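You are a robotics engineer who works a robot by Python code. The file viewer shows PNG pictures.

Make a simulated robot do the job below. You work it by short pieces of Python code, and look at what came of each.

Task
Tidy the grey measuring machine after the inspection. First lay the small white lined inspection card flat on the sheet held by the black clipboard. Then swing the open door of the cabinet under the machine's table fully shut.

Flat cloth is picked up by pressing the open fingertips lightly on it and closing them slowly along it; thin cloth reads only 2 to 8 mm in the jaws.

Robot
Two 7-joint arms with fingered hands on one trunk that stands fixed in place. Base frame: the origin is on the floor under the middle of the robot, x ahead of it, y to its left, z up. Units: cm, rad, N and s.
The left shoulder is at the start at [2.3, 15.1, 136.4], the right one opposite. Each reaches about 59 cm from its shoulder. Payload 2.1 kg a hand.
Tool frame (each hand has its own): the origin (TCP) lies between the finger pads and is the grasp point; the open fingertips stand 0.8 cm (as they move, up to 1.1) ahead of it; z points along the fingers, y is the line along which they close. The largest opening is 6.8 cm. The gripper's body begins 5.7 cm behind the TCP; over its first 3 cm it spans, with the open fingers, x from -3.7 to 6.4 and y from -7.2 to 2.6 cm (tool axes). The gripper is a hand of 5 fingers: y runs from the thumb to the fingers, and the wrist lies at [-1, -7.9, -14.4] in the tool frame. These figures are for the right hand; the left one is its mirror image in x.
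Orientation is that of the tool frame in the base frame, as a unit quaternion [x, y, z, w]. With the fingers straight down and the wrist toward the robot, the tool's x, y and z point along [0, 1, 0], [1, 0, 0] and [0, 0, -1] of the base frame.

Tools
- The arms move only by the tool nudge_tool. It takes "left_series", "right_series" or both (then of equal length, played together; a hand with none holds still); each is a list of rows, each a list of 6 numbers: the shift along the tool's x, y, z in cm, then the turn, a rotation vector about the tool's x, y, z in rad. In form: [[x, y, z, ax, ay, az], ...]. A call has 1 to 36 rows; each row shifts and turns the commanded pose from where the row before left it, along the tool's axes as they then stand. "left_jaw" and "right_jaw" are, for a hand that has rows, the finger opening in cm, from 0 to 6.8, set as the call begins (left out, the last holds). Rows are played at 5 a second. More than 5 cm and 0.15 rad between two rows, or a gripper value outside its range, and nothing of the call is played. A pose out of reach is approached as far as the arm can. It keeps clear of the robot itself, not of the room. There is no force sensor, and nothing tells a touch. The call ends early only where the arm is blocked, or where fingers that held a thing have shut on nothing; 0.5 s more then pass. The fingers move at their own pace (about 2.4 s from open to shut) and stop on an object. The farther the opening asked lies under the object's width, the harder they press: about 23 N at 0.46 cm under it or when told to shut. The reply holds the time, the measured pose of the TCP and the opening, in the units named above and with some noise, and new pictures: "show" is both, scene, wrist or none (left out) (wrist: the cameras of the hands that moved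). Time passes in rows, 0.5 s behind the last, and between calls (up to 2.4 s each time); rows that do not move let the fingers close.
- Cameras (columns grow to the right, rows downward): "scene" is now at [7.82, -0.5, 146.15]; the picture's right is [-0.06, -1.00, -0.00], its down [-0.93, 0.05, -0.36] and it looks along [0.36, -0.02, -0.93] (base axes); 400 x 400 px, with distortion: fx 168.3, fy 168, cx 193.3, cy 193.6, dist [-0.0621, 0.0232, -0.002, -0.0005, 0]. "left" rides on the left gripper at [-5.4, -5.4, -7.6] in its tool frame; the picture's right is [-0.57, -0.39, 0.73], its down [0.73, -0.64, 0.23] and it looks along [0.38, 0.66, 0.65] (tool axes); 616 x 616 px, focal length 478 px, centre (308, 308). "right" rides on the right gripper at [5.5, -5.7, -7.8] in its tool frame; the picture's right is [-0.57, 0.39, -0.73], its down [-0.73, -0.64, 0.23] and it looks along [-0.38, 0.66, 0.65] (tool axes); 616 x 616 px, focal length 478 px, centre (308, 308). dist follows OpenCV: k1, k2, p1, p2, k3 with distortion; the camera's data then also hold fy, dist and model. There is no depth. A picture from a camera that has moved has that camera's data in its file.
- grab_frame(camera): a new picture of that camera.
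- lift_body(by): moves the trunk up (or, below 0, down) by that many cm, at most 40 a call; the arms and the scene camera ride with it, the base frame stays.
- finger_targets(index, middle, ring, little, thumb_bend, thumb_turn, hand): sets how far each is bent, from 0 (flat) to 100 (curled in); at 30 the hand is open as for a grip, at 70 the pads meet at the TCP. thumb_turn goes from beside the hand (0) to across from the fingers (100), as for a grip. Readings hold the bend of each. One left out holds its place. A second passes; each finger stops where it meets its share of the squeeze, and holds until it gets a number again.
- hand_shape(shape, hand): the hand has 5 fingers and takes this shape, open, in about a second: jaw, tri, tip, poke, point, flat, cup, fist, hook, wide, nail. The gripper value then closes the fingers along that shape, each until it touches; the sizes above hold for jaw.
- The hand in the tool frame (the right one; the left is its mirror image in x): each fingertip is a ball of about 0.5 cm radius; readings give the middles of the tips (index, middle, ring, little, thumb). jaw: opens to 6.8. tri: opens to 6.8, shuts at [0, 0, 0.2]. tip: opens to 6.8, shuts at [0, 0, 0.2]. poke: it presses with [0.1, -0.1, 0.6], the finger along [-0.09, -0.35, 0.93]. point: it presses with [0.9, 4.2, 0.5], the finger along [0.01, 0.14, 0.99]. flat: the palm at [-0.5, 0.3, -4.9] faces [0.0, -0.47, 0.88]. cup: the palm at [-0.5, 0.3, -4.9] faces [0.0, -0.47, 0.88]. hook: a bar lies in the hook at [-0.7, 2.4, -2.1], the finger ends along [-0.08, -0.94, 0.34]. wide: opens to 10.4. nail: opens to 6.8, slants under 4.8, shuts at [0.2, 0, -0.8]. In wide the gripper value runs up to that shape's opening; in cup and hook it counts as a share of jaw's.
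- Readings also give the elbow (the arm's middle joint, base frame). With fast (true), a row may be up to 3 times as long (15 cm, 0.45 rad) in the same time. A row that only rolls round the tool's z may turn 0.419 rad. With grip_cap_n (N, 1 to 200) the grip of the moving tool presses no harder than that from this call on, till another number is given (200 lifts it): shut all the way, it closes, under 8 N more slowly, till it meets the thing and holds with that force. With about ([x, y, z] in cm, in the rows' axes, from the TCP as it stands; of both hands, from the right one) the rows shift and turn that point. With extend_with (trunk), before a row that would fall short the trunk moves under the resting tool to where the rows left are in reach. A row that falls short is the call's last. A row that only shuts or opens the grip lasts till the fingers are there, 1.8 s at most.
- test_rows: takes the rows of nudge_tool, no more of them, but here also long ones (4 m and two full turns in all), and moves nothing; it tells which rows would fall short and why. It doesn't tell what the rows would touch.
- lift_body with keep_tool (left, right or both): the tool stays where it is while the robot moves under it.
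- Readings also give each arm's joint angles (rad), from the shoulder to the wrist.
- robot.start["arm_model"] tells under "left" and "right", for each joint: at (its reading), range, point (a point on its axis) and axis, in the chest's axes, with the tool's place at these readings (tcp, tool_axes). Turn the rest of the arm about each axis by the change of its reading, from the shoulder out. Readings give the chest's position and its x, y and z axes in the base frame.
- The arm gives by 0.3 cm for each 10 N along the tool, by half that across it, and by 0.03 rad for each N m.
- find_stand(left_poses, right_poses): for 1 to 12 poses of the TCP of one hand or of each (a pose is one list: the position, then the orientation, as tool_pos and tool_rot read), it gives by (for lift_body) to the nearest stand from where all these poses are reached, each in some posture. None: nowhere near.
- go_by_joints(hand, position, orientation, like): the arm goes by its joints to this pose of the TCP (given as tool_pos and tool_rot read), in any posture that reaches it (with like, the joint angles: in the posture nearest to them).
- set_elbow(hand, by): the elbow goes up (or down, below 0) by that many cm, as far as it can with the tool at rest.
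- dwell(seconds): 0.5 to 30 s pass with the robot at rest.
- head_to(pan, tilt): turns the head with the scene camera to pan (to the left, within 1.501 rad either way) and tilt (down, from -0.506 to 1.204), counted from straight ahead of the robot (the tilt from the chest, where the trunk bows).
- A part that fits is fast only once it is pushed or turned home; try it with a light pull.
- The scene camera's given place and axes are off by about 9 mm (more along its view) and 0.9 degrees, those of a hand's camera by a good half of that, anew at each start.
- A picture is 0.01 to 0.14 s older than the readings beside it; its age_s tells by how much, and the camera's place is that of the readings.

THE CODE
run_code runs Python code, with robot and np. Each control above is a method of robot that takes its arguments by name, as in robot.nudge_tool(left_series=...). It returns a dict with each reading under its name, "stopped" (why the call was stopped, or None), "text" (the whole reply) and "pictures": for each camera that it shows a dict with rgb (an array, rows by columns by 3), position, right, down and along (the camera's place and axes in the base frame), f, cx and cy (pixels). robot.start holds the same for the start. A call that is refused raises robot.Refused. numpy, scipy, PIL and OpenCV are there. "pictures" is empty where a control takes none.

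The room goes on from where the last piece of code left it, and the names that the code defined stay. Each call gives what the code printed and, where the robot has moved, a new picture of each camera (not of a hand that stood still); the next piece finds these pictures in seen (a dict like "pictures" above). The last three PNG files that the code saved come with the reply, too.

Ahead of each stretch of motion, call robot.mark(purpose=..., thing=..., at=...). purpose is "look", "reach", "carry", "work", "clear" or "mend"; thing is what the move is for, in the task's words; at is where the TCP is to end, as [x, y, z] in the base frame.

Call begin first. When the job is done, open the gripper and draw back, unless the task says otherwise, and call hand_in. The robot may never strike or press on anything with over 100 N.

Request:
begin()

```text
The code runs in /workdir/runs/start0.
time: 0.0
left_tool_pos: [29.32, 6.45, 115.71]
left_tool_rot: [0.707, 0.707, -0.001, -0.001]
left_gripper_width: 6.77
left_shape: jaw
left_bend: [30.0, 30.0, 30.0, 30.0, 30.0, 97.0]
left_fingertips: [[-0.4, 3.77, 0.22], [0.68, 3.96, 0.36], [1.82, 3.97, 0.01], [2.8, 3.72, -1.35], [-0.03, -3.9, 0.11]]
left_joint angles: [0.323, 0.229, -0.56, 2.335, 0.007, -1.93, 0.602]
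left_elbow: [10.79, 18.65, 116.46]
right_tool_pos: [26.23, -21.42, 117.61]
right_tool_rot: [0.706, 0.708, 0.0, -0.003]
right_gripper_width: 6.79
right_shape: jaw
right_bend: [30.0, 30.0, 30.0, 30.0, 30.0, 97.0]
right_fingertips: [[0.38, 3.73, 0.12], [-0.67, 3.86, 0.33], [-1.83, 3.92, 0.01], [-2.81, 3.67, -1.21], [0.06, -3.95, 0.14]]
right_joint angles: [-0.115, 0.859, 0.188, 2.519, 0.724, -1.607, 0.572]
right_elbow: [3.09, -31.96, 122.5]
trunk travel left (down, up): [-60.3, 30.0]
chest position: [0.57, -0.2, 136.36]
chest axes: [[0.9999, 0.0, -0.0159], [0.0, 1.0, 0.0011], [0.0159, -0.0011, 0.9999]]
head pan, tilt: [-0.056, 1.201]
at 0 s; pictures: scene, right, left
```

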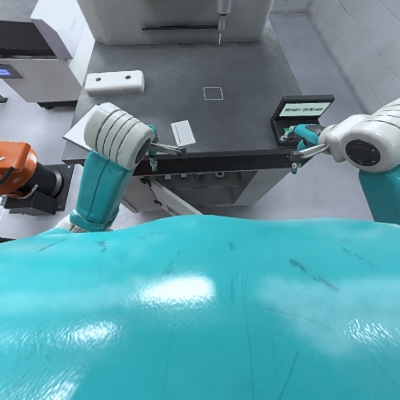

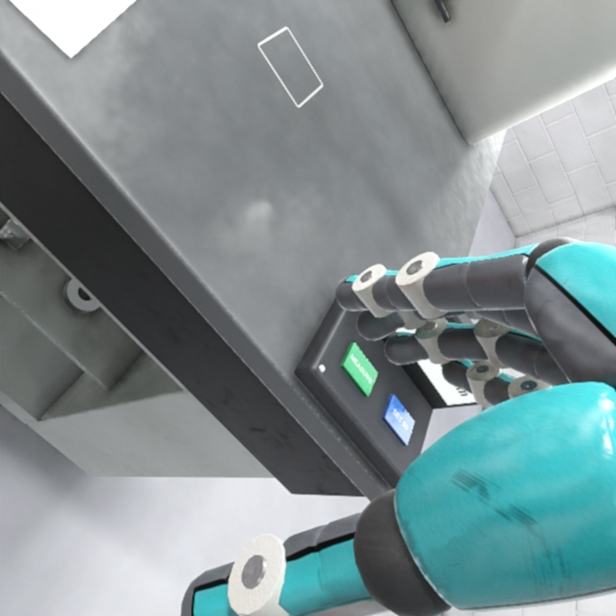

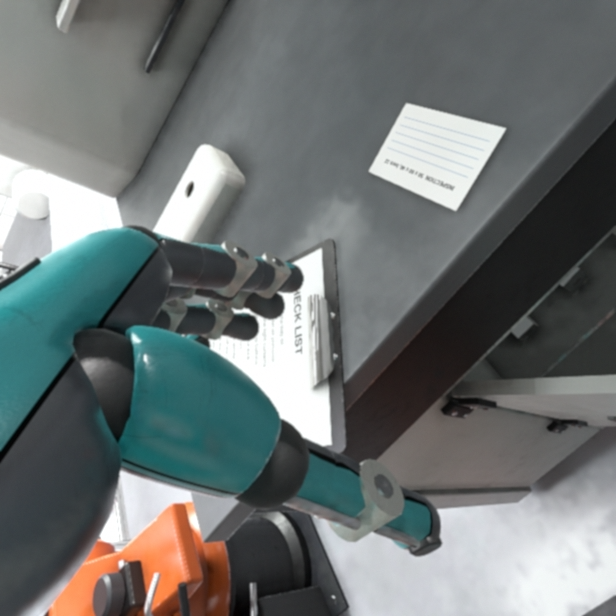

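```python
import numpy as np, cv2, json
from PIL import Image
S=robot.start
print(S.keys())
for k,p in S['pictures'].items():
    print(k,{a:(b if a!='rgb' else b.shape) for a,b in p.items()})
print(json.dumps(S['arm_model'],default=lambda o:np.array(o).tolist()))
P0=S['pictures']
def up(p,name,s=3,box=None):
    im=Image.fromarray(np.array(p['rgb']).astype(np.uint8))
    if box: im=im.crop(box)
    im=im.resize((int(im.width*s),int(im.height*s)),Image.BICUBIC); im.save(name)
up(P0['scene'],'s.png',4,(30,0,370,250))
up(P0['left'],'l.png',2)
up(P0['right'],'r.png',2)
```

```text
dict_keys(['stopped', 'text', 'time', 'left_tool_pos', 'left_tool_rot', 'left_gripper_width', 'left_shape', 'left_bend', 'left_fingertips', 'left_joint angles', 'left_elbow', 'right_tool_pos', 'right_tool_rot', 'right_gripper_width', 'right_shape', 'right_bend', 'right_fingertips', 'right_joint angles', 'right_elbow', 'trunk travel left (down, up)', 'chest position', 'chest axes', 'head pan, tilt', 'pictures', 'arm_model'])
scene {'position': array([  7.82,  -0.5 , 146.15]), 'right': array([-5.660e-02, -9.984e-01, -9.000e-04]), 'down': array([-0.9314,  0.0532, -0.36  ]), 'along': array([ 0.3595, -0.0195, -0.9329]), 'f': 168.3, 'cx': 193.3, 'cy': 193.6, 'fy': 168.0, 'dist': array([-0.0621,  0.0232, -0.002 , -0.0005,  0.    ]), 'model': 'radial', 'age_s': 0.114, 'rgb': (400, 400, 3)}
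right {'position': array([ 20.58, -15.93, 125.59]), 'right': array([ 0.3902, -0.568 ,  0.7246]), 'down': array([-0.6398, -0.7332, -0.2304]), 'along': array([ 0.6622, -0.3737, -0.6495]), 'f': 477.8, 'cx': 308.0, 'cy': 308.0, 'age_s': 0.102, 'rgb': (616, 616, 3)}
left {'position': array([ 23.87,   1.06, 123.29]), 'right': array([-0.388 , -0.566 , -0.7274]), 'down': array([-0.6406,  0.733 , -0.2286]), 'along': array([ 0.6626,  0.3773, -0.6471]), 'f': 477.8, 'cx': 308.0, 'cy': 308.0, 'age_s': 0.122, 'rgb': (616, 616, 3)}
{"left": {"at": [0.32358, 0.22899, -0.55973, 2.3356, 0.00646, -1.93033, 0.60249], "range": [[-1.15192, 2.96706], [-0.40143, 2.56563], [-2.56563, 2.56563], [0.03491, 2.51327], [-2.86234, 2.86234], [-2.00713, 2.00713], [-3.00197, 3.00197]], "point": [[1.67, 9.31, 0.01], [1.67, 15.23, 0.0], [3.71, 16.71, -6.04], [10.61, 18.86, -19.75], [15.18, 14.95, -16.31], [20.55, 7.69, -5.99], [23.93, 7.68, -10.32]], "axis": [[0.0, -1.0, 0.0011], [0.9474, 0.0003, 0.3202], [-0.3118, -0.2261, 0.9229], [-0.4414, -0.8256, -0.3514], [-0.3911, 0.5295, -0.7528], [-0.4466, -0.8244, -0.3478], [-0.6156, 0.001, 0.788]], "slides": [false, false, false, false, false, false, false], "tcp": [28.72, 6.68, -20.23], "tool_axes": [[0.0, 1.0, -0.0013], [0.9998, 0.0001, 0.0174], [0.0174, -0.0013, -0.9998]]}, "right": {"at": [-0.11606, 0.858, 0.1885, 2.51816, 0.72501, -1.60745, 0.57299], "range": [[-1.15192, 2.96706], [-0.40143, 2.56563], [-2.56563, 2.56563], [0.03491, 2.51327], [-2.86234, 2.86234], [-2.00713, 2.00713], [-3.00197, 3.00197]], "point": [[1.67, -9.02, 0.03], [1.67, -14.94, 0.04], [1.18, -19.9, -4.21], [2.57, -31.79, -14.06], [8.62, -29.66, -11.45], [17.39, -22.21, -3.99], [20.77, -22.21, -8.33]], "axis": [[0.0, -1.0, 0.0011], [-0.9936, 0.0001, 0.1133], [-0.0741, -0.7572, -0.649], [-0.102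, -0.6416, 0.7602], [0.6393, 0.5432, 0.5442], [0.429, -0.8393, 0.3338], [0.6143, 0.0002, -0.7891]], "slides": [false, false, false, false, false, false, false], "tcp": [25.53, -21.22, -18.25], "tool_axes": [[-0.0015, 1.0, -0.0009], [0.9999, 0.0015, 0.0157], [0.0157, -0.0009, -0.9999]]}}
at 0 s; pictures: s.png, l.png, r.png
```

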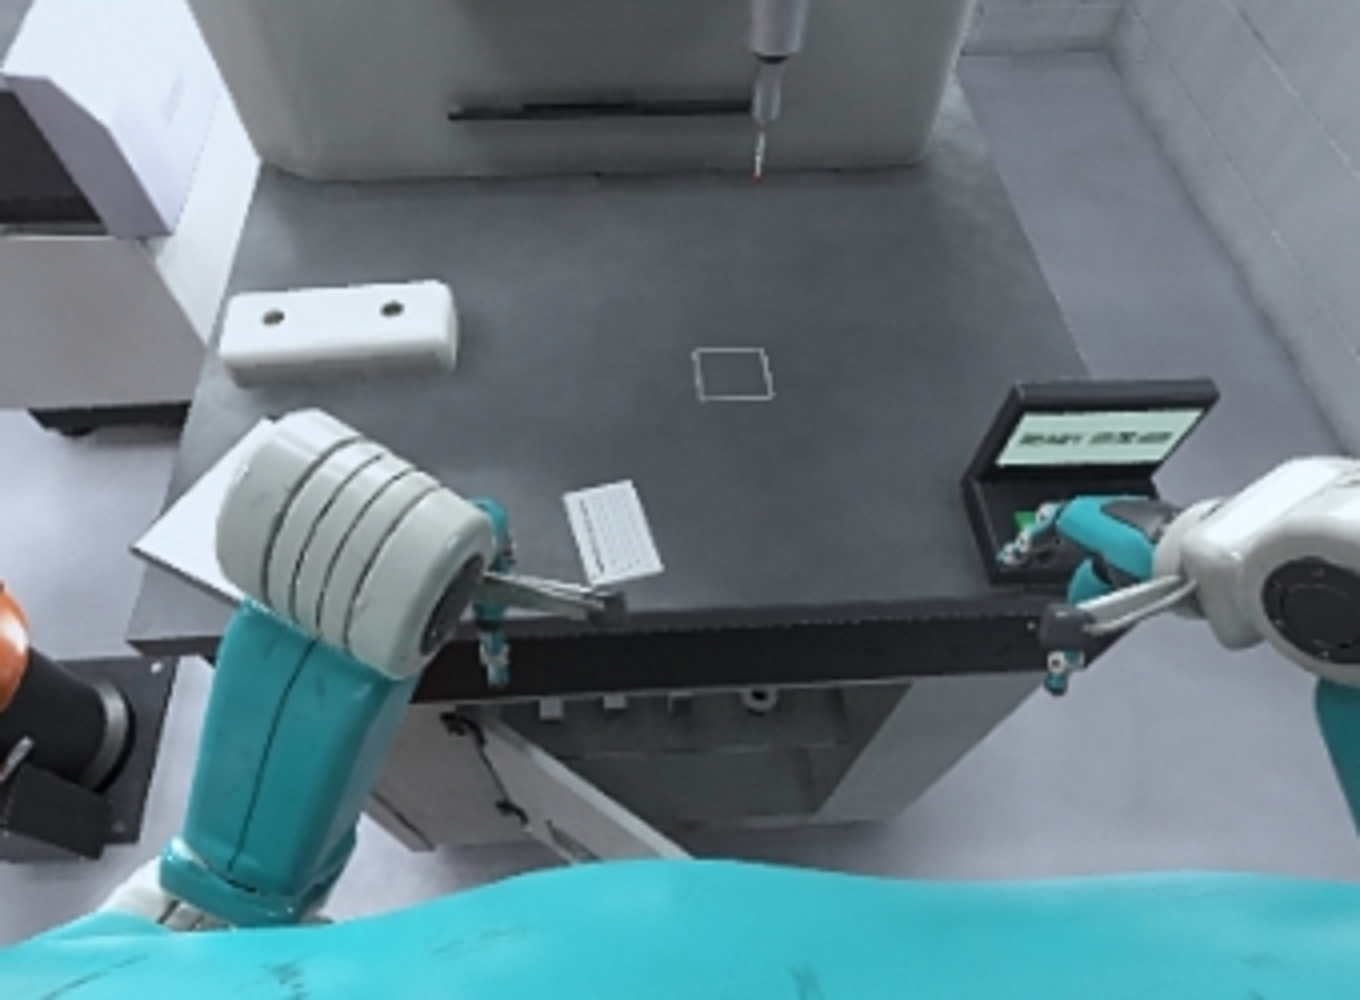

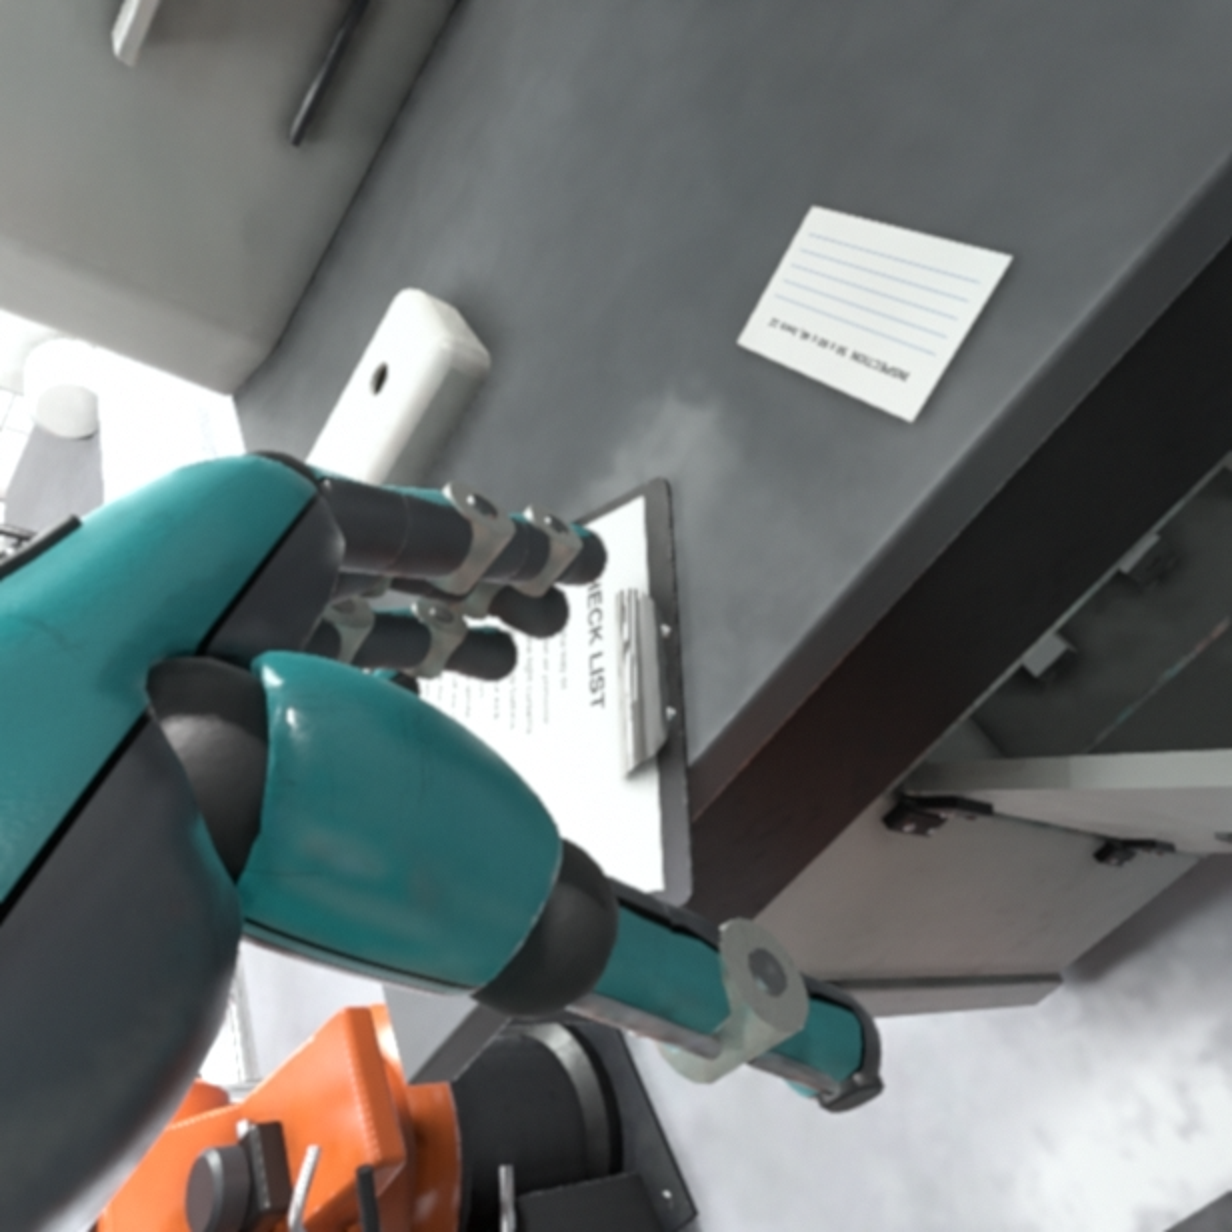

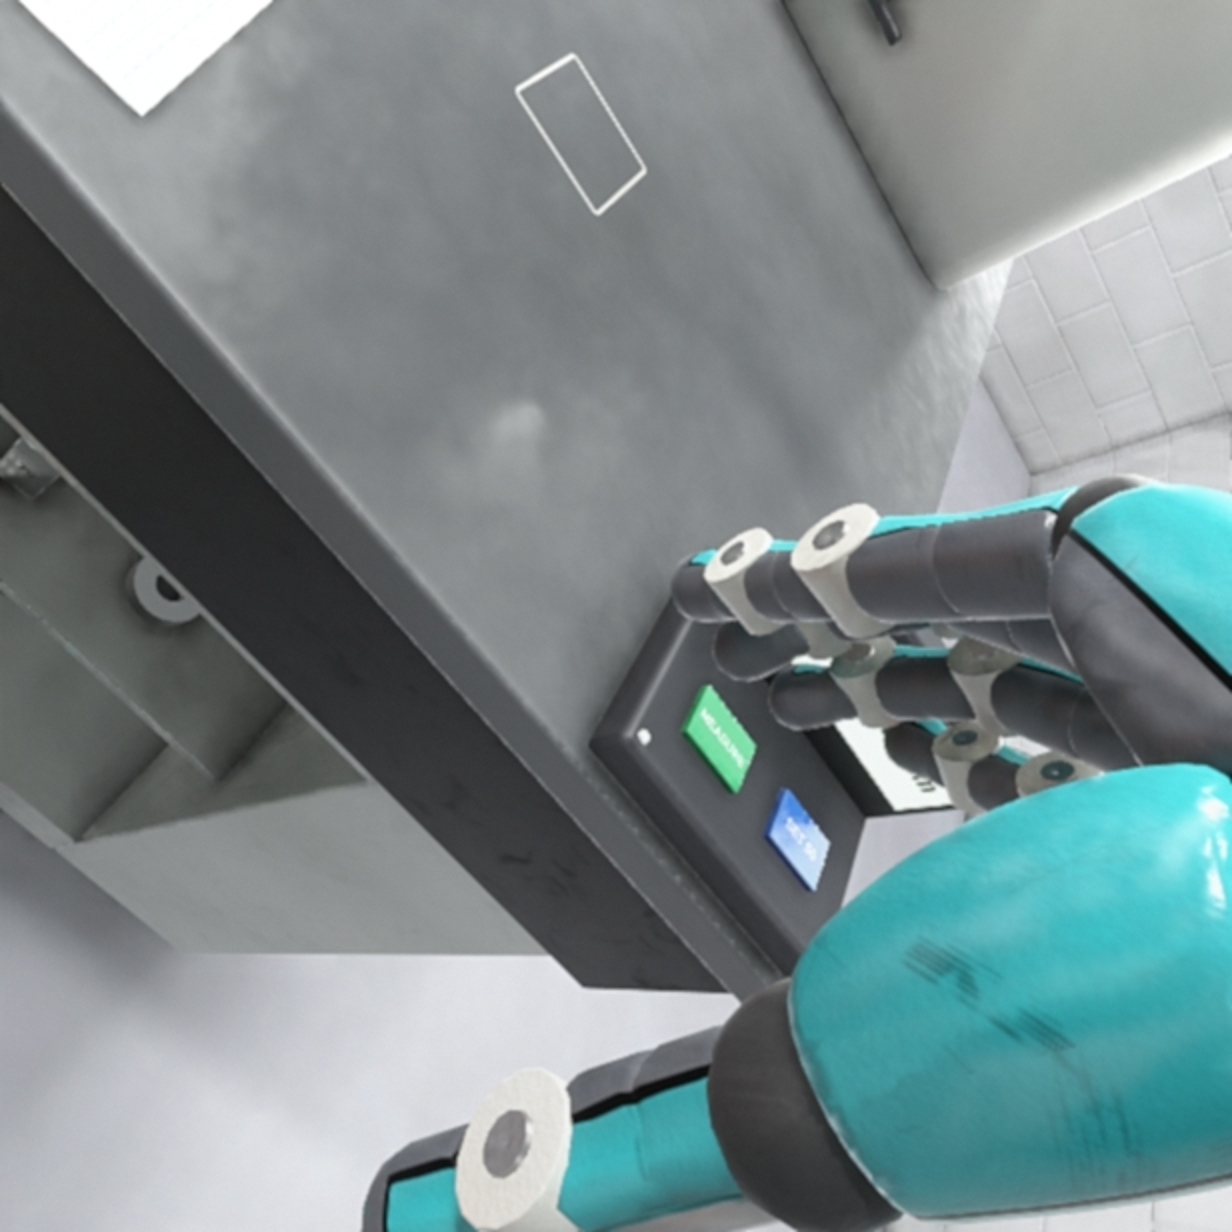

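```python
from scipy.spatial.transform import Rotation as Rot
np.set_printoptions(precision=3,suppress=True,linewidth=160)
def ray(p,u,v):
    fy=p.get('fy',p['f'])
    if 'dist' in p and p['dist'] is not None:
        K=np.array([[p['f'],0,p['cx']],[0,fy,p['cy']],[0,0,1]])
        x,y=cv2.undistortPointsIter(np.array([[[u,v]]],float),K,np.array(p['dist'],float),None,None,(3,100,1e-9))[0,0]
    else: x=(u-p['cx'])/p['f']; y=(v-p['cy'])/fy
    d=x*np.array(p['right'])+y*np.array(p['down'])+np.array(p['along'])
    return np.array(p['position'],float),d/np.linalg.norm(d)
def proj(p,X):
    X=np.atleast_2d(X)-p['position']
    c=np.stack([X@p['right'],X@p['down'],X@p['along']],1)
    fy=p.get('fy',p['f'])
    K=np.array([[p['f'],0,p['cx']],[0,fy,p['cy']],[0,0,1]])
    d=np.array(p['dist'],float) if p.get('dist') is not None else np.zeros(5)
    return cv2.projectPoints(c.astype(float),np.zeros(3),np.zeros(3),K,d)[0][:,0]
def tri(*rs):
    A=np.zeros((3,3));b=np.zeros(3)
    for o,d in rs:
        M=np.eye(3)-np.outer(d,d);A+=M;b+=M@o
    X=np.linalg.solve(A,b)
    return X,np.array([np.linalg.norm(np.cross(X-o,d)) for o,d in rs])
def onz(p,u,v,z):
    o,d=ray(p,u,v);return o+d*(z-o[2])/d[2]
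sc=lambda u,v:ray(P0['scene'],30+u/4-.5,v/4-.5)
lf=lambda u,v:ray(P0['left'],u/2-.5,v/2-.5)
rt=lambda u,v:ray(P0['right'],u/2-.5,v/2-.5)
L=[(812,207),(1012,256),(912,421),(738,343)];Sx=[(631,481),(663,569),(592,586),(563,494)]
for l,s in zip(L,Sx): print(tri(lf(*l),sc(*s)))
print('B',tri(lf(*L[1]),rt(142,115)),tri(sc(*Sx[1]),rt(142,115)),tri(lf(*L[1]),rt(142,115),sc(*Sx[1])))
for r,s in [((517,90),(700,400)),((575,55),(695,349)),((646,171),(764,348)),((598,213),(773,398))]: print('sq',tri(rt(*r),sc(*s)))
print('hole',tri(lf(379,377),sc(392,309)))
print('hinge1',tri(lf(915,815),sc(456,723)),'hinge2',tri(lf(1115,852),sc(508,808)))
print('ring',tri(rt(172,588),sc(758,697)))
print('opening corner',tri(rt(78,840),sc(812,815)))
print('cab bottom left',tri(lf(1062,975),sc(435,848)))
print('cab bottom right',tri(rt(180,952),sc(895,820)))
up(P0['left'],'l.png',6,(350,80,530,230))
```

```text
(array([60.127, -1.067, 93.877]), array([0.105, 0.105]))
(array([48.641, -3.449, 94.494]), array([0.096, 0.096]))
(array([ 40.668,   2.481, 102.783]), array([0.125, 0.125]))
(array([60.075,  5.736, 92.68 ]), array([0.338, 0.338]))
B (array([52.822, -4.132, 89.875]), array([0.063, 0.063])) (array([53.109, -3.888, 89.193]), array([0.317, 0.317])) (array([52.741, -4.011, 89.71 ]), array([0.163, 0.256, 0.408]))
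sq (array([ 76.963, -10.149,  90.148]), array([0.876, 0.876]))
sq (array([ 85.384, -10.192,  90.3  ]), array([0.753, 0.753]))
sq (array([ 84.444, -18.577,  90.801]), array([0.804, 0.804]))
sq (array([ 75.451, -18.472,  91.236]), array([0.866, 0.866]))
hole (array([88.723, 25.337, 94.265]), array([0.69, 0.69]))
hinge1 (array([55.631, 28.504, 50.942]), array([0.37, 0.37])) hinge2 (array([57.874, 30.446,  1.442]), array([0.186, 0.186]))
ring (array([ 71.47 , -24.91 ,  24.518]), array([0.599, 0.599]))
opening corner (array([ 63.277, -48.287, -35.587]), array([0.307, 0.307]))
cab bottom left (array([ 59.174,  57.729, -33.197]), array([0.051, 0.051]))
cab bottom right (array([ 59.787, -71.264, -33.693]), array([0.427, 0.427]))
at 0 s; pictures: l.png
```

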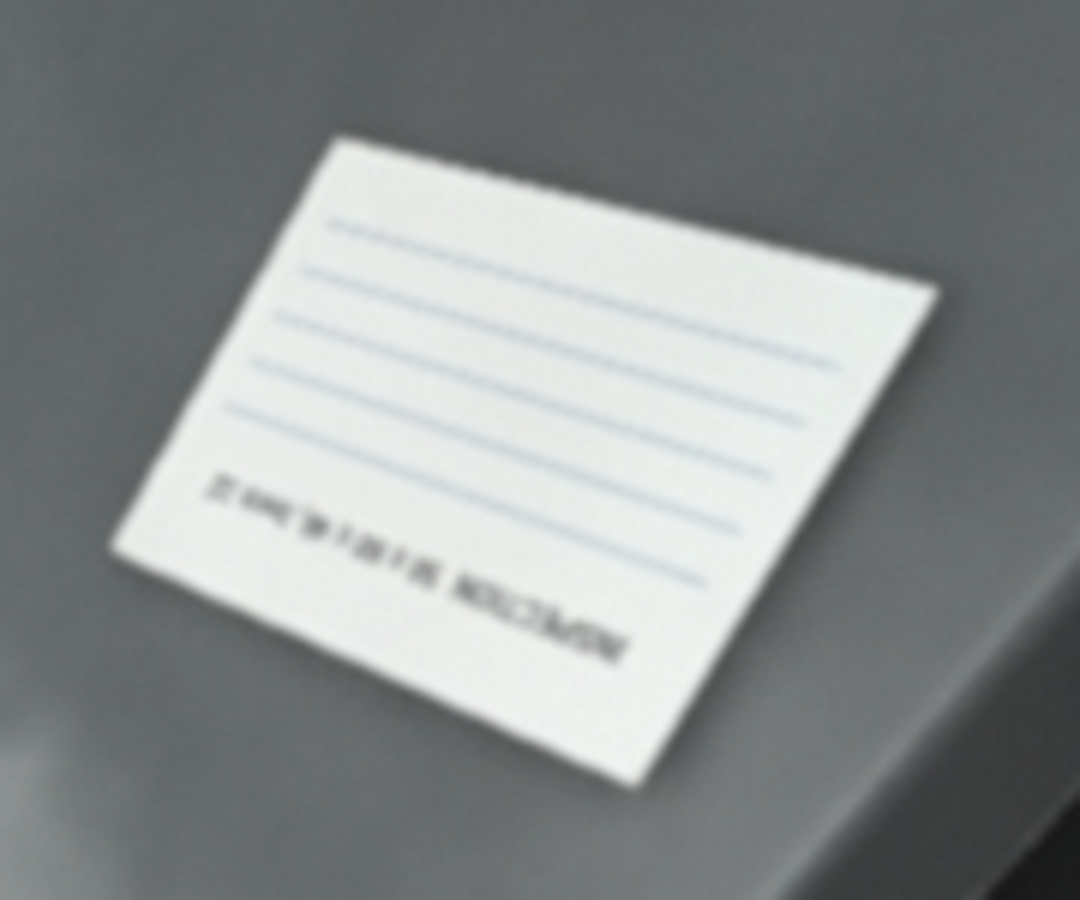

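```python
def pz(r,z): o,d=r; return o+d*(z-o[2])/d[2]
for z in (89,90):
    print('z',z)
    C=np.array([pz(lf(*l),z) for l in L]);print(C,[np.linalg.norm(C[i]-C[(i+1)%4]) for i in range(4)])
    C=np.array([pz(sc(*l),z) for l in Sx]);print(C,[np.linalg.norm(C[i]-C[(i+1)%4]) for i in range(4)])
z=90
print('edge left cam',[pz(lf(*q),z) for q in [(1232,165),(1000,420),(700,755)]])
print('edge right cam',[pz(rt(*q),z) for q in [(0,95),(300,470),(560,745)]])
print('edge scene',[pz(sc(*q),z) for q in [(128,640),(700,612),(1000,596)]])
print('clipboard',[pz(lf(*q),z+.4) for q in [(668,477),(692,900),(643,494),(663,890),(618,592),(627,775),(668,735),(655,600)]])
print('clip scene',[pz(sc(*q),z+.4) for q in [(133,548),(268,418),(240,603)]])
print('floor',pz(lf(1062,975),0),pz(sc(435,848),0),pz(rt(180,952),0),pz(sc(895,820),0))
qd=[0.7071,0.7071,0,0]
for x in (45,50,55,60,65):
  for y in (0,20):
    try: print(x,y,robot.find_stand(left_poses=[[x,y,91]+qd])['text'][:300])
    except Exception as e: print(e)
```

```text
z 89
[[66.067 -1.531 89.   ]
 [53.495 -4.257 89.   ]
 [51.901  3.231 89.   ]
 [64.446  5.919 89.   ]] [np.float64(12.86399237386399), np.float64(7.6560486910843775), np.float64(12.829826565229375), np.float64(7.623785706876839)]
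[[65.068 -1.014 89.   ]
 [52.867 -3.816 89.   ]
 [51.152  3.591 89.   ]
 [63.65   6.526 89.   ]] [np.float64(12.518601745710878), np.float64(7.6027791426283455), np.float64(12.837933314185701), np.float64(7.671986273826028)]
z 90
[[64.836 -1.455 90.   ]
 [52.631 -4.102 90.   ]
 [51.083  3.168 90.   ]
 [63.263  5.777 90.   ]] [np.float64(12.488839490403393), np.float64(7.432775180116621), np.float64(12.455670059973329), np.float64(7.401453082004377)]
[[64.067 -1.005 90.   ]
 [52.079 -3.758 90.   ]
 [50.394  3.52  90.   ]
 [62.673  6.403 90.   ]] [np.float64(12.299553596179626), np.float64(7.469747136633098), np.float64(12.613297560656639), np.float64(7.537743294406498)]
edge left cam [array([47.534, -9.97 , 90.   ]), array([47.737,  1.035, 90.   ]), array([47.893, 20.497, 90.   ])]
edge right cam [array([47.852, -1.803, 90.   ]), array([ 46.871, -18.949,  90.   ]), array([ 47.791, -37.475,  90.   ])]
edge scene [array([47.039, 50.283, 90.   ]), array([46.651, -7.096, 90.   ]), array([ 47.08 , -37.813,  90.   ])]
clipboard [array([60.96 , 13.144, 90.4  ]), array([42.722, 24.493, 90.4  ]), array([61.766, 14.864, 90.4  ]), array([44.152, 25.679, 90.4  ]), array([58.66, 19.38, 90.4 ]), array([50.116, 24.454, 90.4  ]), array([49.789, 21.214, 90.4  ]), array([56.105, 17.788, 90.4  ])]
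clip scene [array([58.308, 52.134, 90.4  ]), array([76.252, 40.567, 90.4  ]), array([50.421, 39.17 , 90.4  ])]
floor [51.708 45.744  0.   ] [49.643 46.913  0.   ] [ 51.275 -59.817   0.   ] [ 50.275 -57.739   0.   ]
45 0 by: -30.0
45 20 by: -30.0
50 0 by: -40.0
50 20 by: -30.0
55 0 by: None
55 20 by: None
60 0 by: None
60 20 by: None
65 0 by: None
65 20 by: None
at 0 s; pictures: scene
```

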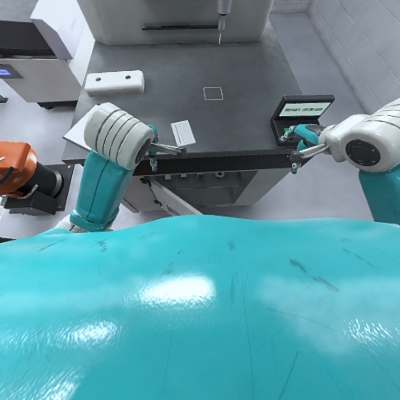

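```python
def px(r,x): o,d=r; return o+d*(x-o[0])/d[0]
print('band top/bottom (x=47.7)',px(lf(1232,165),47.7),px(lf(1232,245),47.7),px(lf(1232,452),47.7),px(lf(900,785),47.7),px(rt(0,185),47.7),px(rt(0,405),47.7),px(rt(583,987),47.7))
for x in (50,51,52):
    print(x,'hinges',px(lf(915,815),x),px(lf(1115,852),x),px(sc(456,723),x-1),px(sc(508,808),x-1))
    print('   opening right',px(rt(78,840),x),px(rt(370,785),x))
for z in (64,68,72):
    print(z,'door top L',[pz(lf(*q),z) for q in [(910,790),(1232,788),(935,762),(1232,752)]])
    print(z,'door top S',[pz(sc(*q),z) for q in [(470,708),(690,856)]])
def quat(pitch,yaw=0,roll=0):
    # pitch: tool z below horizontal (rad); y (fingers' side) up/forward
    z=np.array([np.cos(pitch),0,-np.sin(pitch)]);y=np.array([np.sin(pitch),0,np.cos(pitch)]);x=np.cross(y,z)
    return Rot.from_euler('z',yaw)*Rot.from_euler('x',roll)*Rot.from_matrix(np.stack([x,y,z],1))
D=np.radians
for pit in (0,20,40,60):
  print(pit,[ (x,y,robot.find_stand(left_poses=[[x,y,91]+list(quat(D(pit)).as_quat())])['text'][4:]) for x,y in [(45,0),(50,0),(55,0),(58,0),(62,0),(50,30),(55,30),(60,30)]])
up(P0['left'],'l.png',5,(400,300,616,560))
up(P0['scene'],'s.png',8,(110,160,270,230))
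```

```text
band top/bottom (x=47.7) [ 47.7   -10.047  89.767] [47.7   -8.738 86.363] [47.7   -4.108 74.321] [47.7   19.603 73.847] [47.7   -3.349 86.308] [47.7   -8.283 73.224] [ 47.7   -59.08   73.834]
50 hinges [50.    23.598 64.412] [50.    23.716 29.905] [49.    24.466 63.528] [49.    24.865 26.873]
   opening right [ 50.    -38.479  13.863] [ 50.    -39.249  68.089]
51 hinges [51.    24.461 62.158] [51.    24.583 26.331] [50.    25.072 61.522] [50.    25.481 23.976]
   opening right [ 51.    -39.246  10.066] [ 51.    -40.042  66.134]
52 hinges [52.    25.324 59.905] [52.    25.45  22.757] [51.    25.678 59.516] [51.    26.097 21.08 ]
   opening right [ 52.    -40.012   6.268] [ 52.    -40.835  64.18 ]
64 door top L [array([51.687, 22.945, 64.   ]), array([39.166,  8.455, 64.   ]), array([51.869, 20.324, 64.   ]), array([40.527,  7.084, 64.   ])]
64 door top S [array([50.936, 22.51 , 64.   ]), array([28.536, -5.963, 64.   ])]
68 door top L [array([49.811, 21.469, 68.   ]), array([38.134,  7.956, 68.   ]), array([49.98 , 19.025, 68.   ]), array([39.403,  6.677, 68.   ])]
68 door top S [array([48.837, 21.39 , 68.   ]), array([27.527, -5.697, 68.   ])]
72 door top L [array([47.934, 19.992, 72.   ]), array([37.102,  7.457, 72.   ]), array([48.091, 17.725, 72.   ]), array([38.28 ,  6.271, 72.   ])]
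72 door top S [array([46.737, 20.269, 72.   ]), array([26.519, -5.431, 72.   ])]
0 [(45, 0, '-40.0'), (50, 0, '-50.0'), (55, 0, '-60.0'), (58, 0, '-60.0'), (62, 0, 'None'), (50, 30, '-50.0'), (55, 30, '-60.0'), (60, 30, 'None')]
20 [(45, 0, '-30.0'), (50, 0, '-40.0'), (55, 0, '-50.0'), (58, 0, '-50.0'), (62, 0, 'None'), (50, 30, '-40.0'), (55, 30, '-50.0'), (60, 30, '-50.0')]
40 [(45, 0, '-30.0'), (50, 0, '-40.0'), (55, 0, '-50.0'), (58, 0, '-50.0'), (62, 0, 'None'), (50, 30, '-40.0'), (55, 30, '-50.0'), (60, 30, 'None')]
60 [(45, 0, '-30.0'), (50, 0, '-40.0'), (55, 0, '-40.0'), (58, 0, 'None'), (62, 0, 'None'), (50, 30, '-40.0'), (55, 30, '-40.0'), (60, 30, 'None')]
at 0 s; pictures: scene, l.png, s.png
```

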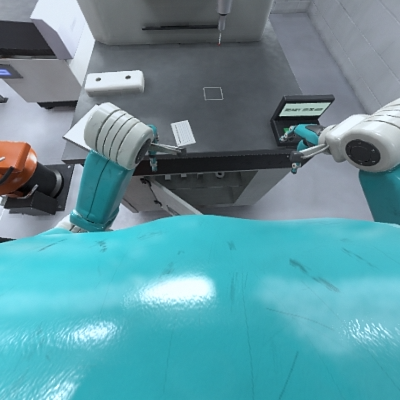

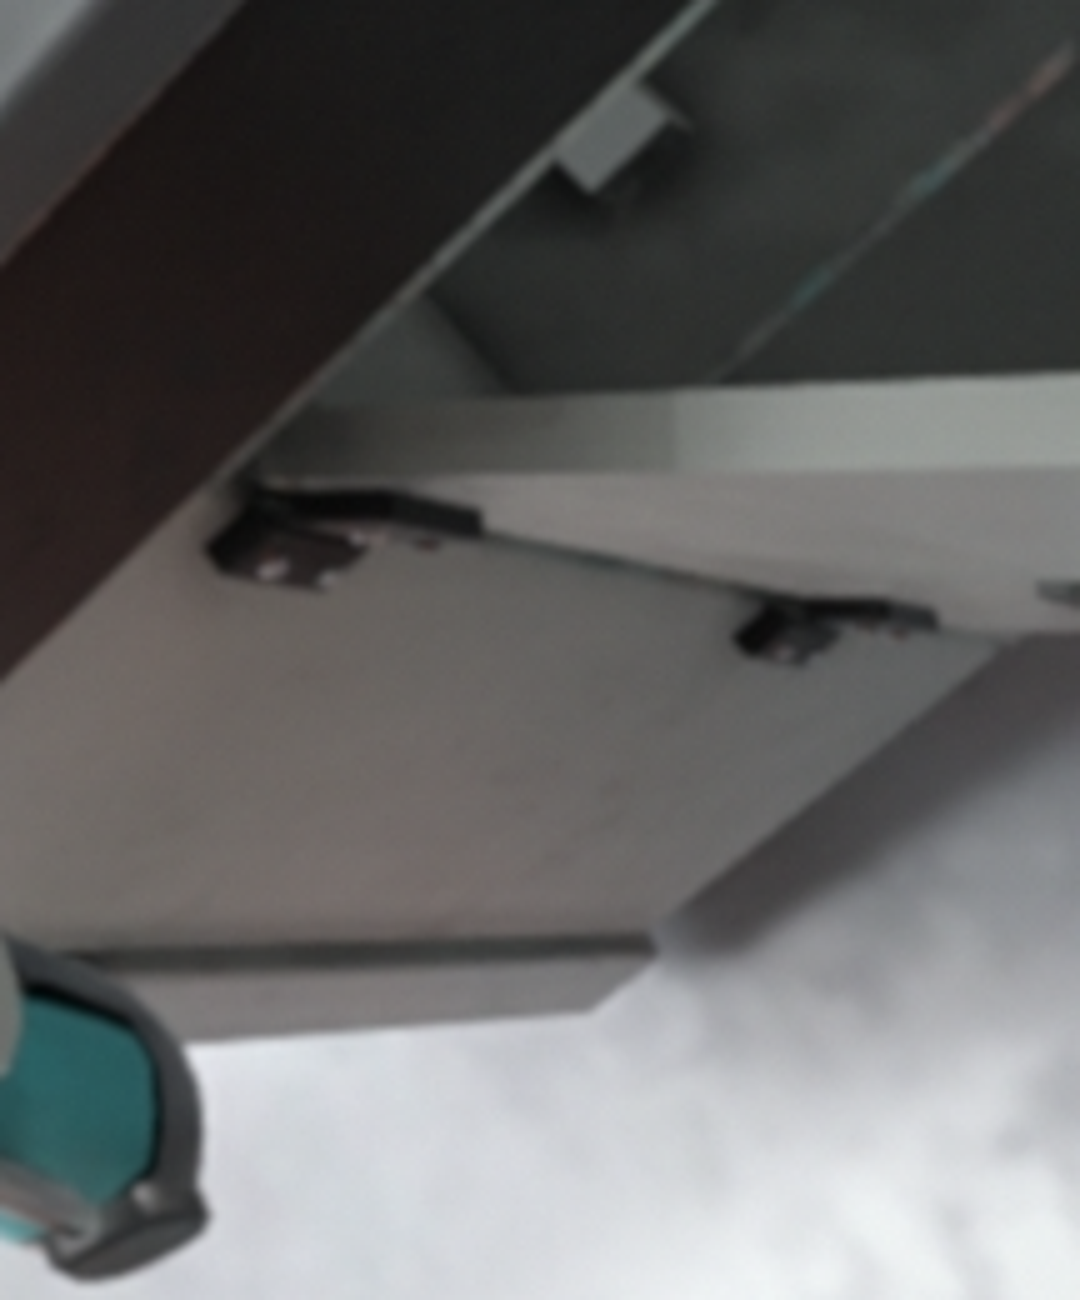

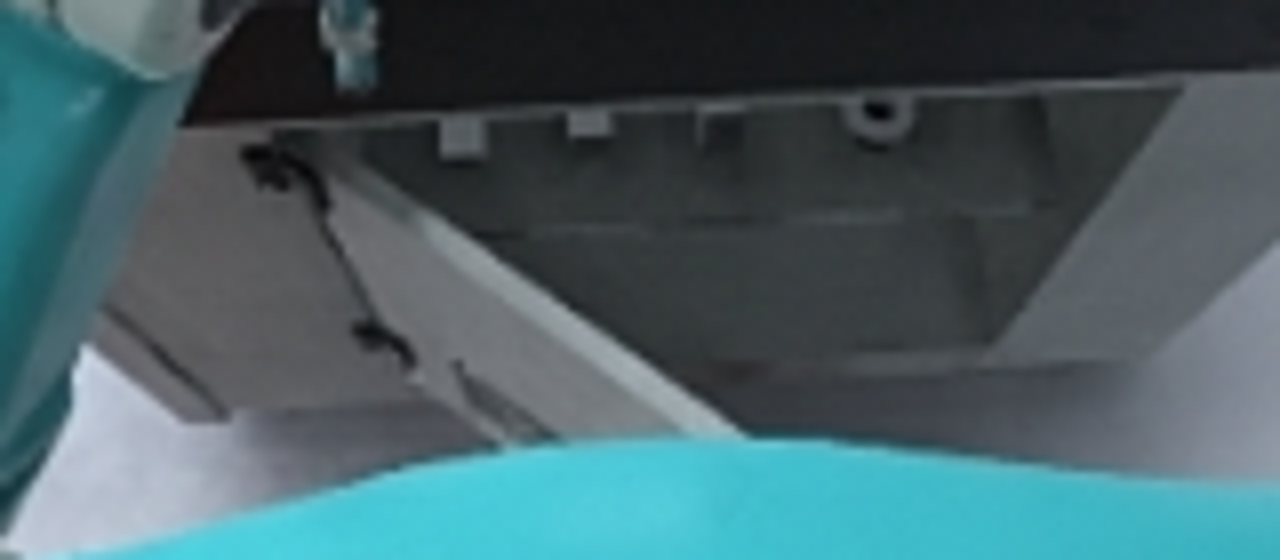

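```python
from scipy.optimize import least_squares
from scipy.ndimage import map_coordinates
from scipy.spatial.transform import Slerp
AM=S['arm_model']
def fk(q,hand='left',rd=None,dz=0):
    rd=rd or last
    m=AM[hand];R=np.eye(3);t=np.zeros(3);pts=[]
    for i in range(7):
        p=np.array(m['point'][i]);a=np.array(m['axis'][i]);a=a/np.linalg.norm(a)
        pts.append(R@p+t)
        Ri=Rot.from_rotvec(a*(q[i]-m['at'][i])).as_matrix()
        t=R@(p-Ri@p)+t;R=R@Ri
    Cx=np.array(rd['chest axes']).T;c=np.array(rd['chest position'])+[0,0,dz]
    return Cx@(R@np.array(m['tcp'])+t)+c, Rot.from_matrix(Cx@R@np.array(m['tool_axes']).T), np.array(pts)@Cx.T+c
last=S
print(fk(S['left_joint angles'])[0],fk(S['left_joint angles'])[2])
def avg(cam,n=4):
    rs=[robot.grab_frame(camera=cam) for _ in range(n)]
    ps=[r['pictures'][cam] for r in rs]
    p=dict(ps[0])
    for k in ('position','right','down','along'): p[k]=np.mean([x[k] for x in ps],0)
    p['rgb']=np.mean([x['rgb'].astype(float) for x in ps],0)
    p['sd']=np.std([x['position'] for x in ps],0),np.std([x['along'] for x in ps],0)
    p['rs']=[{k:v for k,v in r.items() if k!='pictures'} for r in rs]
    return p
def edge_pts(p,a,b,w=4,n=30,m=0.12,sign=0):
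    g=np.array(p['rgb'],float).mean(2);a=np.array(a,float);b=np.array(b,float)
    d=(b-a)/np.linalg.norm(b-a);nn=np.array([-d[1],d[0]]);s=np.arange(-w,w+.01,.25);out=[]
    for t in np.linspace(m,1-m,n):
        c=a+(b-a)*t
        v=np.mean([map_coordinates(g,((c+k*d)[None]+s[:,None]*nn).T[::-1],order=1,mode='nearest') for k in(-1,0,1)],0)
        gr=np.gradient(v);gr=np.abs(gr) if sign==0 else gr*sign
        ww=np.clip(gr-.5*gr.max(),0,None)
        out.append(c+nn*(ww@s)/ww.sum())
    return np.array(out)
def fitline(P):
    c=P.mean(0);n=np.linalg.svd(P-c)[2][1];return np.r_[n,-n@c]
def quad(p,cs,w=4):
    cs=np.array(cs,float)
    for it in range(2):
        ls=[fitline(edge_pts(p,cs[i],cs[(i+1)%4],w)) for i in range(4)]
        h=np.array([np.cross(ls[i-1],ls[i]) for i in range(4)]);cs=h[:,:2]/h[:,2:]
    return cs
V0={c:avg(c) for c in ('scene','left','right')}
print(V0['left']['sd'],V0['left']['rs'][0].keys())
cl0=quad(V0['left'],np.array(L)/2-.5);cs0=quad(V0['scene'],np.array(Sx)/4+[29.5,-.5],2)
print(cl0,cs0)
for z in (89.5,90):
  for p,c in ((V0['left'],cl0),(V0['scene'],cs0)):
    C=np.array([onz(p,*q,z) for q in c]);print(C[:,:2].ravel(),np.array([np.linalg.norm(C[i]-C[(i+1)%4]) for i in range(4)]))
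def pose(rd,h='left'): return np.array(rd[h+'_tool_pos'],float),Rot.from_quat(rd[h+'_tool_rot'])
def rows_from(p0,R0,poses):
    rows=[]
    for p,R in poses:
        rows.append([float(v) for v in np.r_[R0.inv().apply(p-p0),(R0.inv()*R).as_rotvec()]]);p0,R0=p,R
    return rows
p0,R0=pose(S)
print(robot.test_rows(left_series=rows_from(p0,R0,[(np.array([53.5,1,92.]),quat(D(62),D(-10)))]))['text'])
print(robot.test_rows(left_series=rows_from(p0,R0,[(np.array([57.5,32,96.]),quat(D(30),D(20)))]))['text'])
print(robot.test_rows(left_series=rows_from(p0,R0,[(np.array([59.5,32,96.]),quat(D(30),D(20)))]))['text'])
```

```text
[ 28.951   6.493 115.653] [[  2.24    9.11  136.354]
 [  2.24   15.03  136.35 ]
 [  4.18   16.517 130.279]
 [ 10.853  18.681 116.459]
 [ 15.481  14.766 119.815]
 [ 21.026   7.491 130.032]
 [ 24.332   7.484 125.644]]
(array([0., 0., 0.]), array([0., 0., 0.])) dict_keys(['stopped', 'text', 'taken'])
[[405.584 102.214]
 [506.405 127.749]
 [455.619 211.009]
 [367.541 171.234]] [[187.414 119.438]
 [195.274 142.27 ]
 [177.215 146.168]
 [170.089 123.152]]
[65.514 -1.557 52.97  -4.197 51.41   3.256 63.958  5.933] [12.818  7.614 12.83   7.65 ]
[64.744 -1.089 52.21  -3.78  50.697  3.673 63.079  6.535] [12.819  7.605 12.709  7.803]
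[64.898 -1.518 52.54  -4.119 51.003  3.223 63.365  5.861] [12.629  7.502 12.64   7.537]
[64.241 -1.084 51.818 -3.751 50.318  3.636 62.592  6.472] [12.706  7.538 12.597  7.735]
left hand would fall short: row 1 (row 1: the arm is stretched; short by 10.6 cm and 0.175 rad; the last pose is in reach with the trunk moved by -25.0 cm; with extend_with the robot looks for a place from which the rows are in reach)
left fingertips at the last pose, as now bent (base frame): [[56.8, 0.1, 93.7], [57.1, 1.2, 93.7], [57.1, 2.3, 93.9], [56.5, 3.4, 95.0], [50.1, 1.7, 90.2]]
left hand would fall short: row 1 (row 1: the arm is stretched; short by 13.9 cm and 0.349 rad; the last pose is in reach with the trunk moved by -35.0 cm; with extend_with the robot looks for a place from which the rows are in reach)
left fingertips at the last pose, as now bent (base frame): [[59.5, 32.4, 99.3], [59.2, 33.5, 99.3], [58.6, 34.5, 99.5], [57.1, 35.0, 100.0], [55.7, 31.5, 92.7]]
left hand would fall short: row 1 (row 1: the arm is stretched; short by 16.9 cm and 0.419 rad; the last pose is in reach with the trunk moved by -30.0 cm; with extend_with the robot looks for a place from which the rows are in reach)
left fingertips at the last pose, as now bent (base frame): [[61.5, 32.4, 99.3], [61.2, 33.5, 99.4], [60.6, 34.5, 99.5], [59.1, 35.0, 100.0], [57.7, 31.5, 92.7]]
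at 0 s; pictures: scene
```

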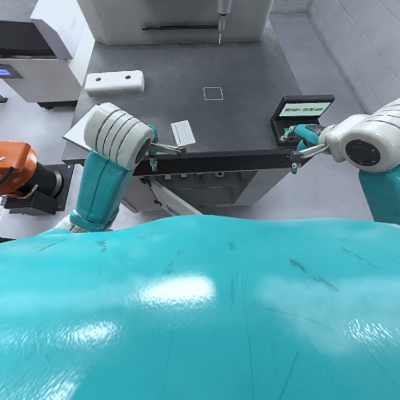

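```python
def show(r,h='left'):
    global last
    last=r
    print('t',r['time'],'stopped',r['stopped'])
    for k in (h+'_tool_pos',h+'_tool_rot',h+'_gripper_width',h+'_bend',h+'_fingertips',h+'_joint angles',h+'_elbow','chest position','chest axes','trunk travel left (down, up)'): print(' ',k,r.get(k))
    p,R=pose(r,h);print('  tips base',(R.apply(r[h+'_fingertips'])+p).round(2).tolist())
robot.mark(purpose='reach',thing='inspection card',at=[53.5,0.7,88.8])
r=robot.finger_targets(hand='left',thumb_turn=0,thumb_bend=10);show(r)
r=robot.lift_body(by=-15);show(r);print(r['right_tool_pos'],r['right_elbow'])
```

```text
t 2.0 stopped None
  left_tool_pos [29.16, 6.51, 115.79]
  left_tool_rot [0.707, 0.707, 0.0, -0.001]
  left_gripper_width 9.28
  left_bend [30.0, 30.0, 30.0, 29.0, 18.0, 8.0]
  left_fingertips [[-0.4, 3.77, 0.22], [0.68, 3.96, 0.36], [1.82, 3.97, 0.01], [2.82, 3.77, -1.32], [-6.97, -2.9, -5.01]]
  left_joint angles [0.323, 0.23, -0.557, 2.342, 0.009, -1.936, 0.6]
  left_elbow [10.86, 18.64, 116.4]
  chest position [0.56, -0.19, 136.36]
  chest axes [[0.9999, 0.0, -0.0159], [0.0, 1.0, 0.001], [0.0159, -0.001, 0.9999]]
  trunk travel left (down, up) [-60.3, 30.0]
  tips base [[32.93, 6.11, 115.56], [33.12, 7.19, 115.43], [33.13, 8.33, 115.78], [32.93, 9.33, 117.11], [26.27, -0.47, 120.79]]
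t 4.4 stopped None
  left_tool_pos [29.11, 6.66, 100.79]
  left_tool_rot [0.707, 0.707, 0.0, -0.001]
  left_gripper_width 9.71
  left_bend [30.0, 30.0, 30.0, 29.0, 3.0, 3.0]
  left_fingertips [[-0.4, 3.77, 0.22], [0.68, 3.96, 0.36], [1.82, 3.97, 0.01], [2.88, 3.67, -1.18], [-7.1, -2.89, -5.84]]
  left_joint angles [0.255, 0.098, -0.471, 2.382, -0.124, -1.946, 0.422]
  left_elbow [9.62, 16.05, 100.35]
  chest position [1.26, -0.17, 121.55]
  chest axes [[0.9989, 0.0001, -0.0476], [0.0, 1.0, 0.0013], [0.0476, -0.0013, 0.9989]]
  trunk travel left (down, up) [-45.3, 45.0]
  tips base [[32.88, 6.26, 100.56], [33.07, 7.34, 100.43], [33.08, 8.48, 100.78], [32.78, 9.54, 101.97], [26.23, -0.45, 106.62]]
[26.35, -21.6, 102.05] [3.17, -33.08, 108.93]
at 4 s; pictures: scene, right, left
```

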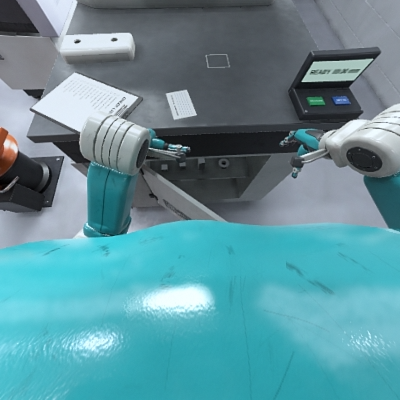

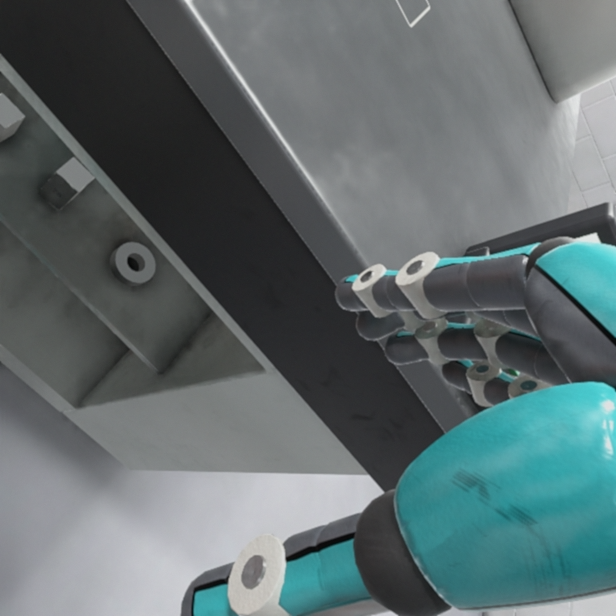

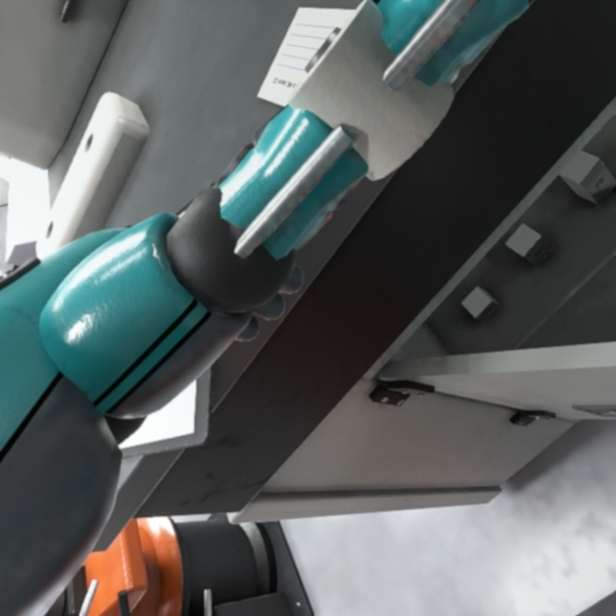

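```python
V1={c:avg(c,2) for c in ('scene','left','right')}; RD1=last
for c in V1: print(c,V1[c]['position'],V1[c]['along'],V0[c]['position'],V0[c]['along'])
up(V1['scene'],'s.png',4,(0,0,400,250))
up(V1['left'],'l.png',2)
up(V1['right'],'r.png',2)
```

```text
scene [  8.76  -0.51 131.1 ] [ 0.359 -0.019 -0.933] [  7.82  -0.5  146.15] [ 0.359 -0.019 -0.933]
left [ 23.69   1.17 108.33] [ 0.662  0.378 -0.647] [ 23.87   1.06 123.29] [ 0.663  0.377 -0.647]
right [ 20.83 -16.26 110.02] [ 0.649 -0.372 -0.663] [ 20.58 -15.93 125.59] [ 0.662 -0.374 -0.649]
at 4 s; pictures: s.png, l.png, r.png
```

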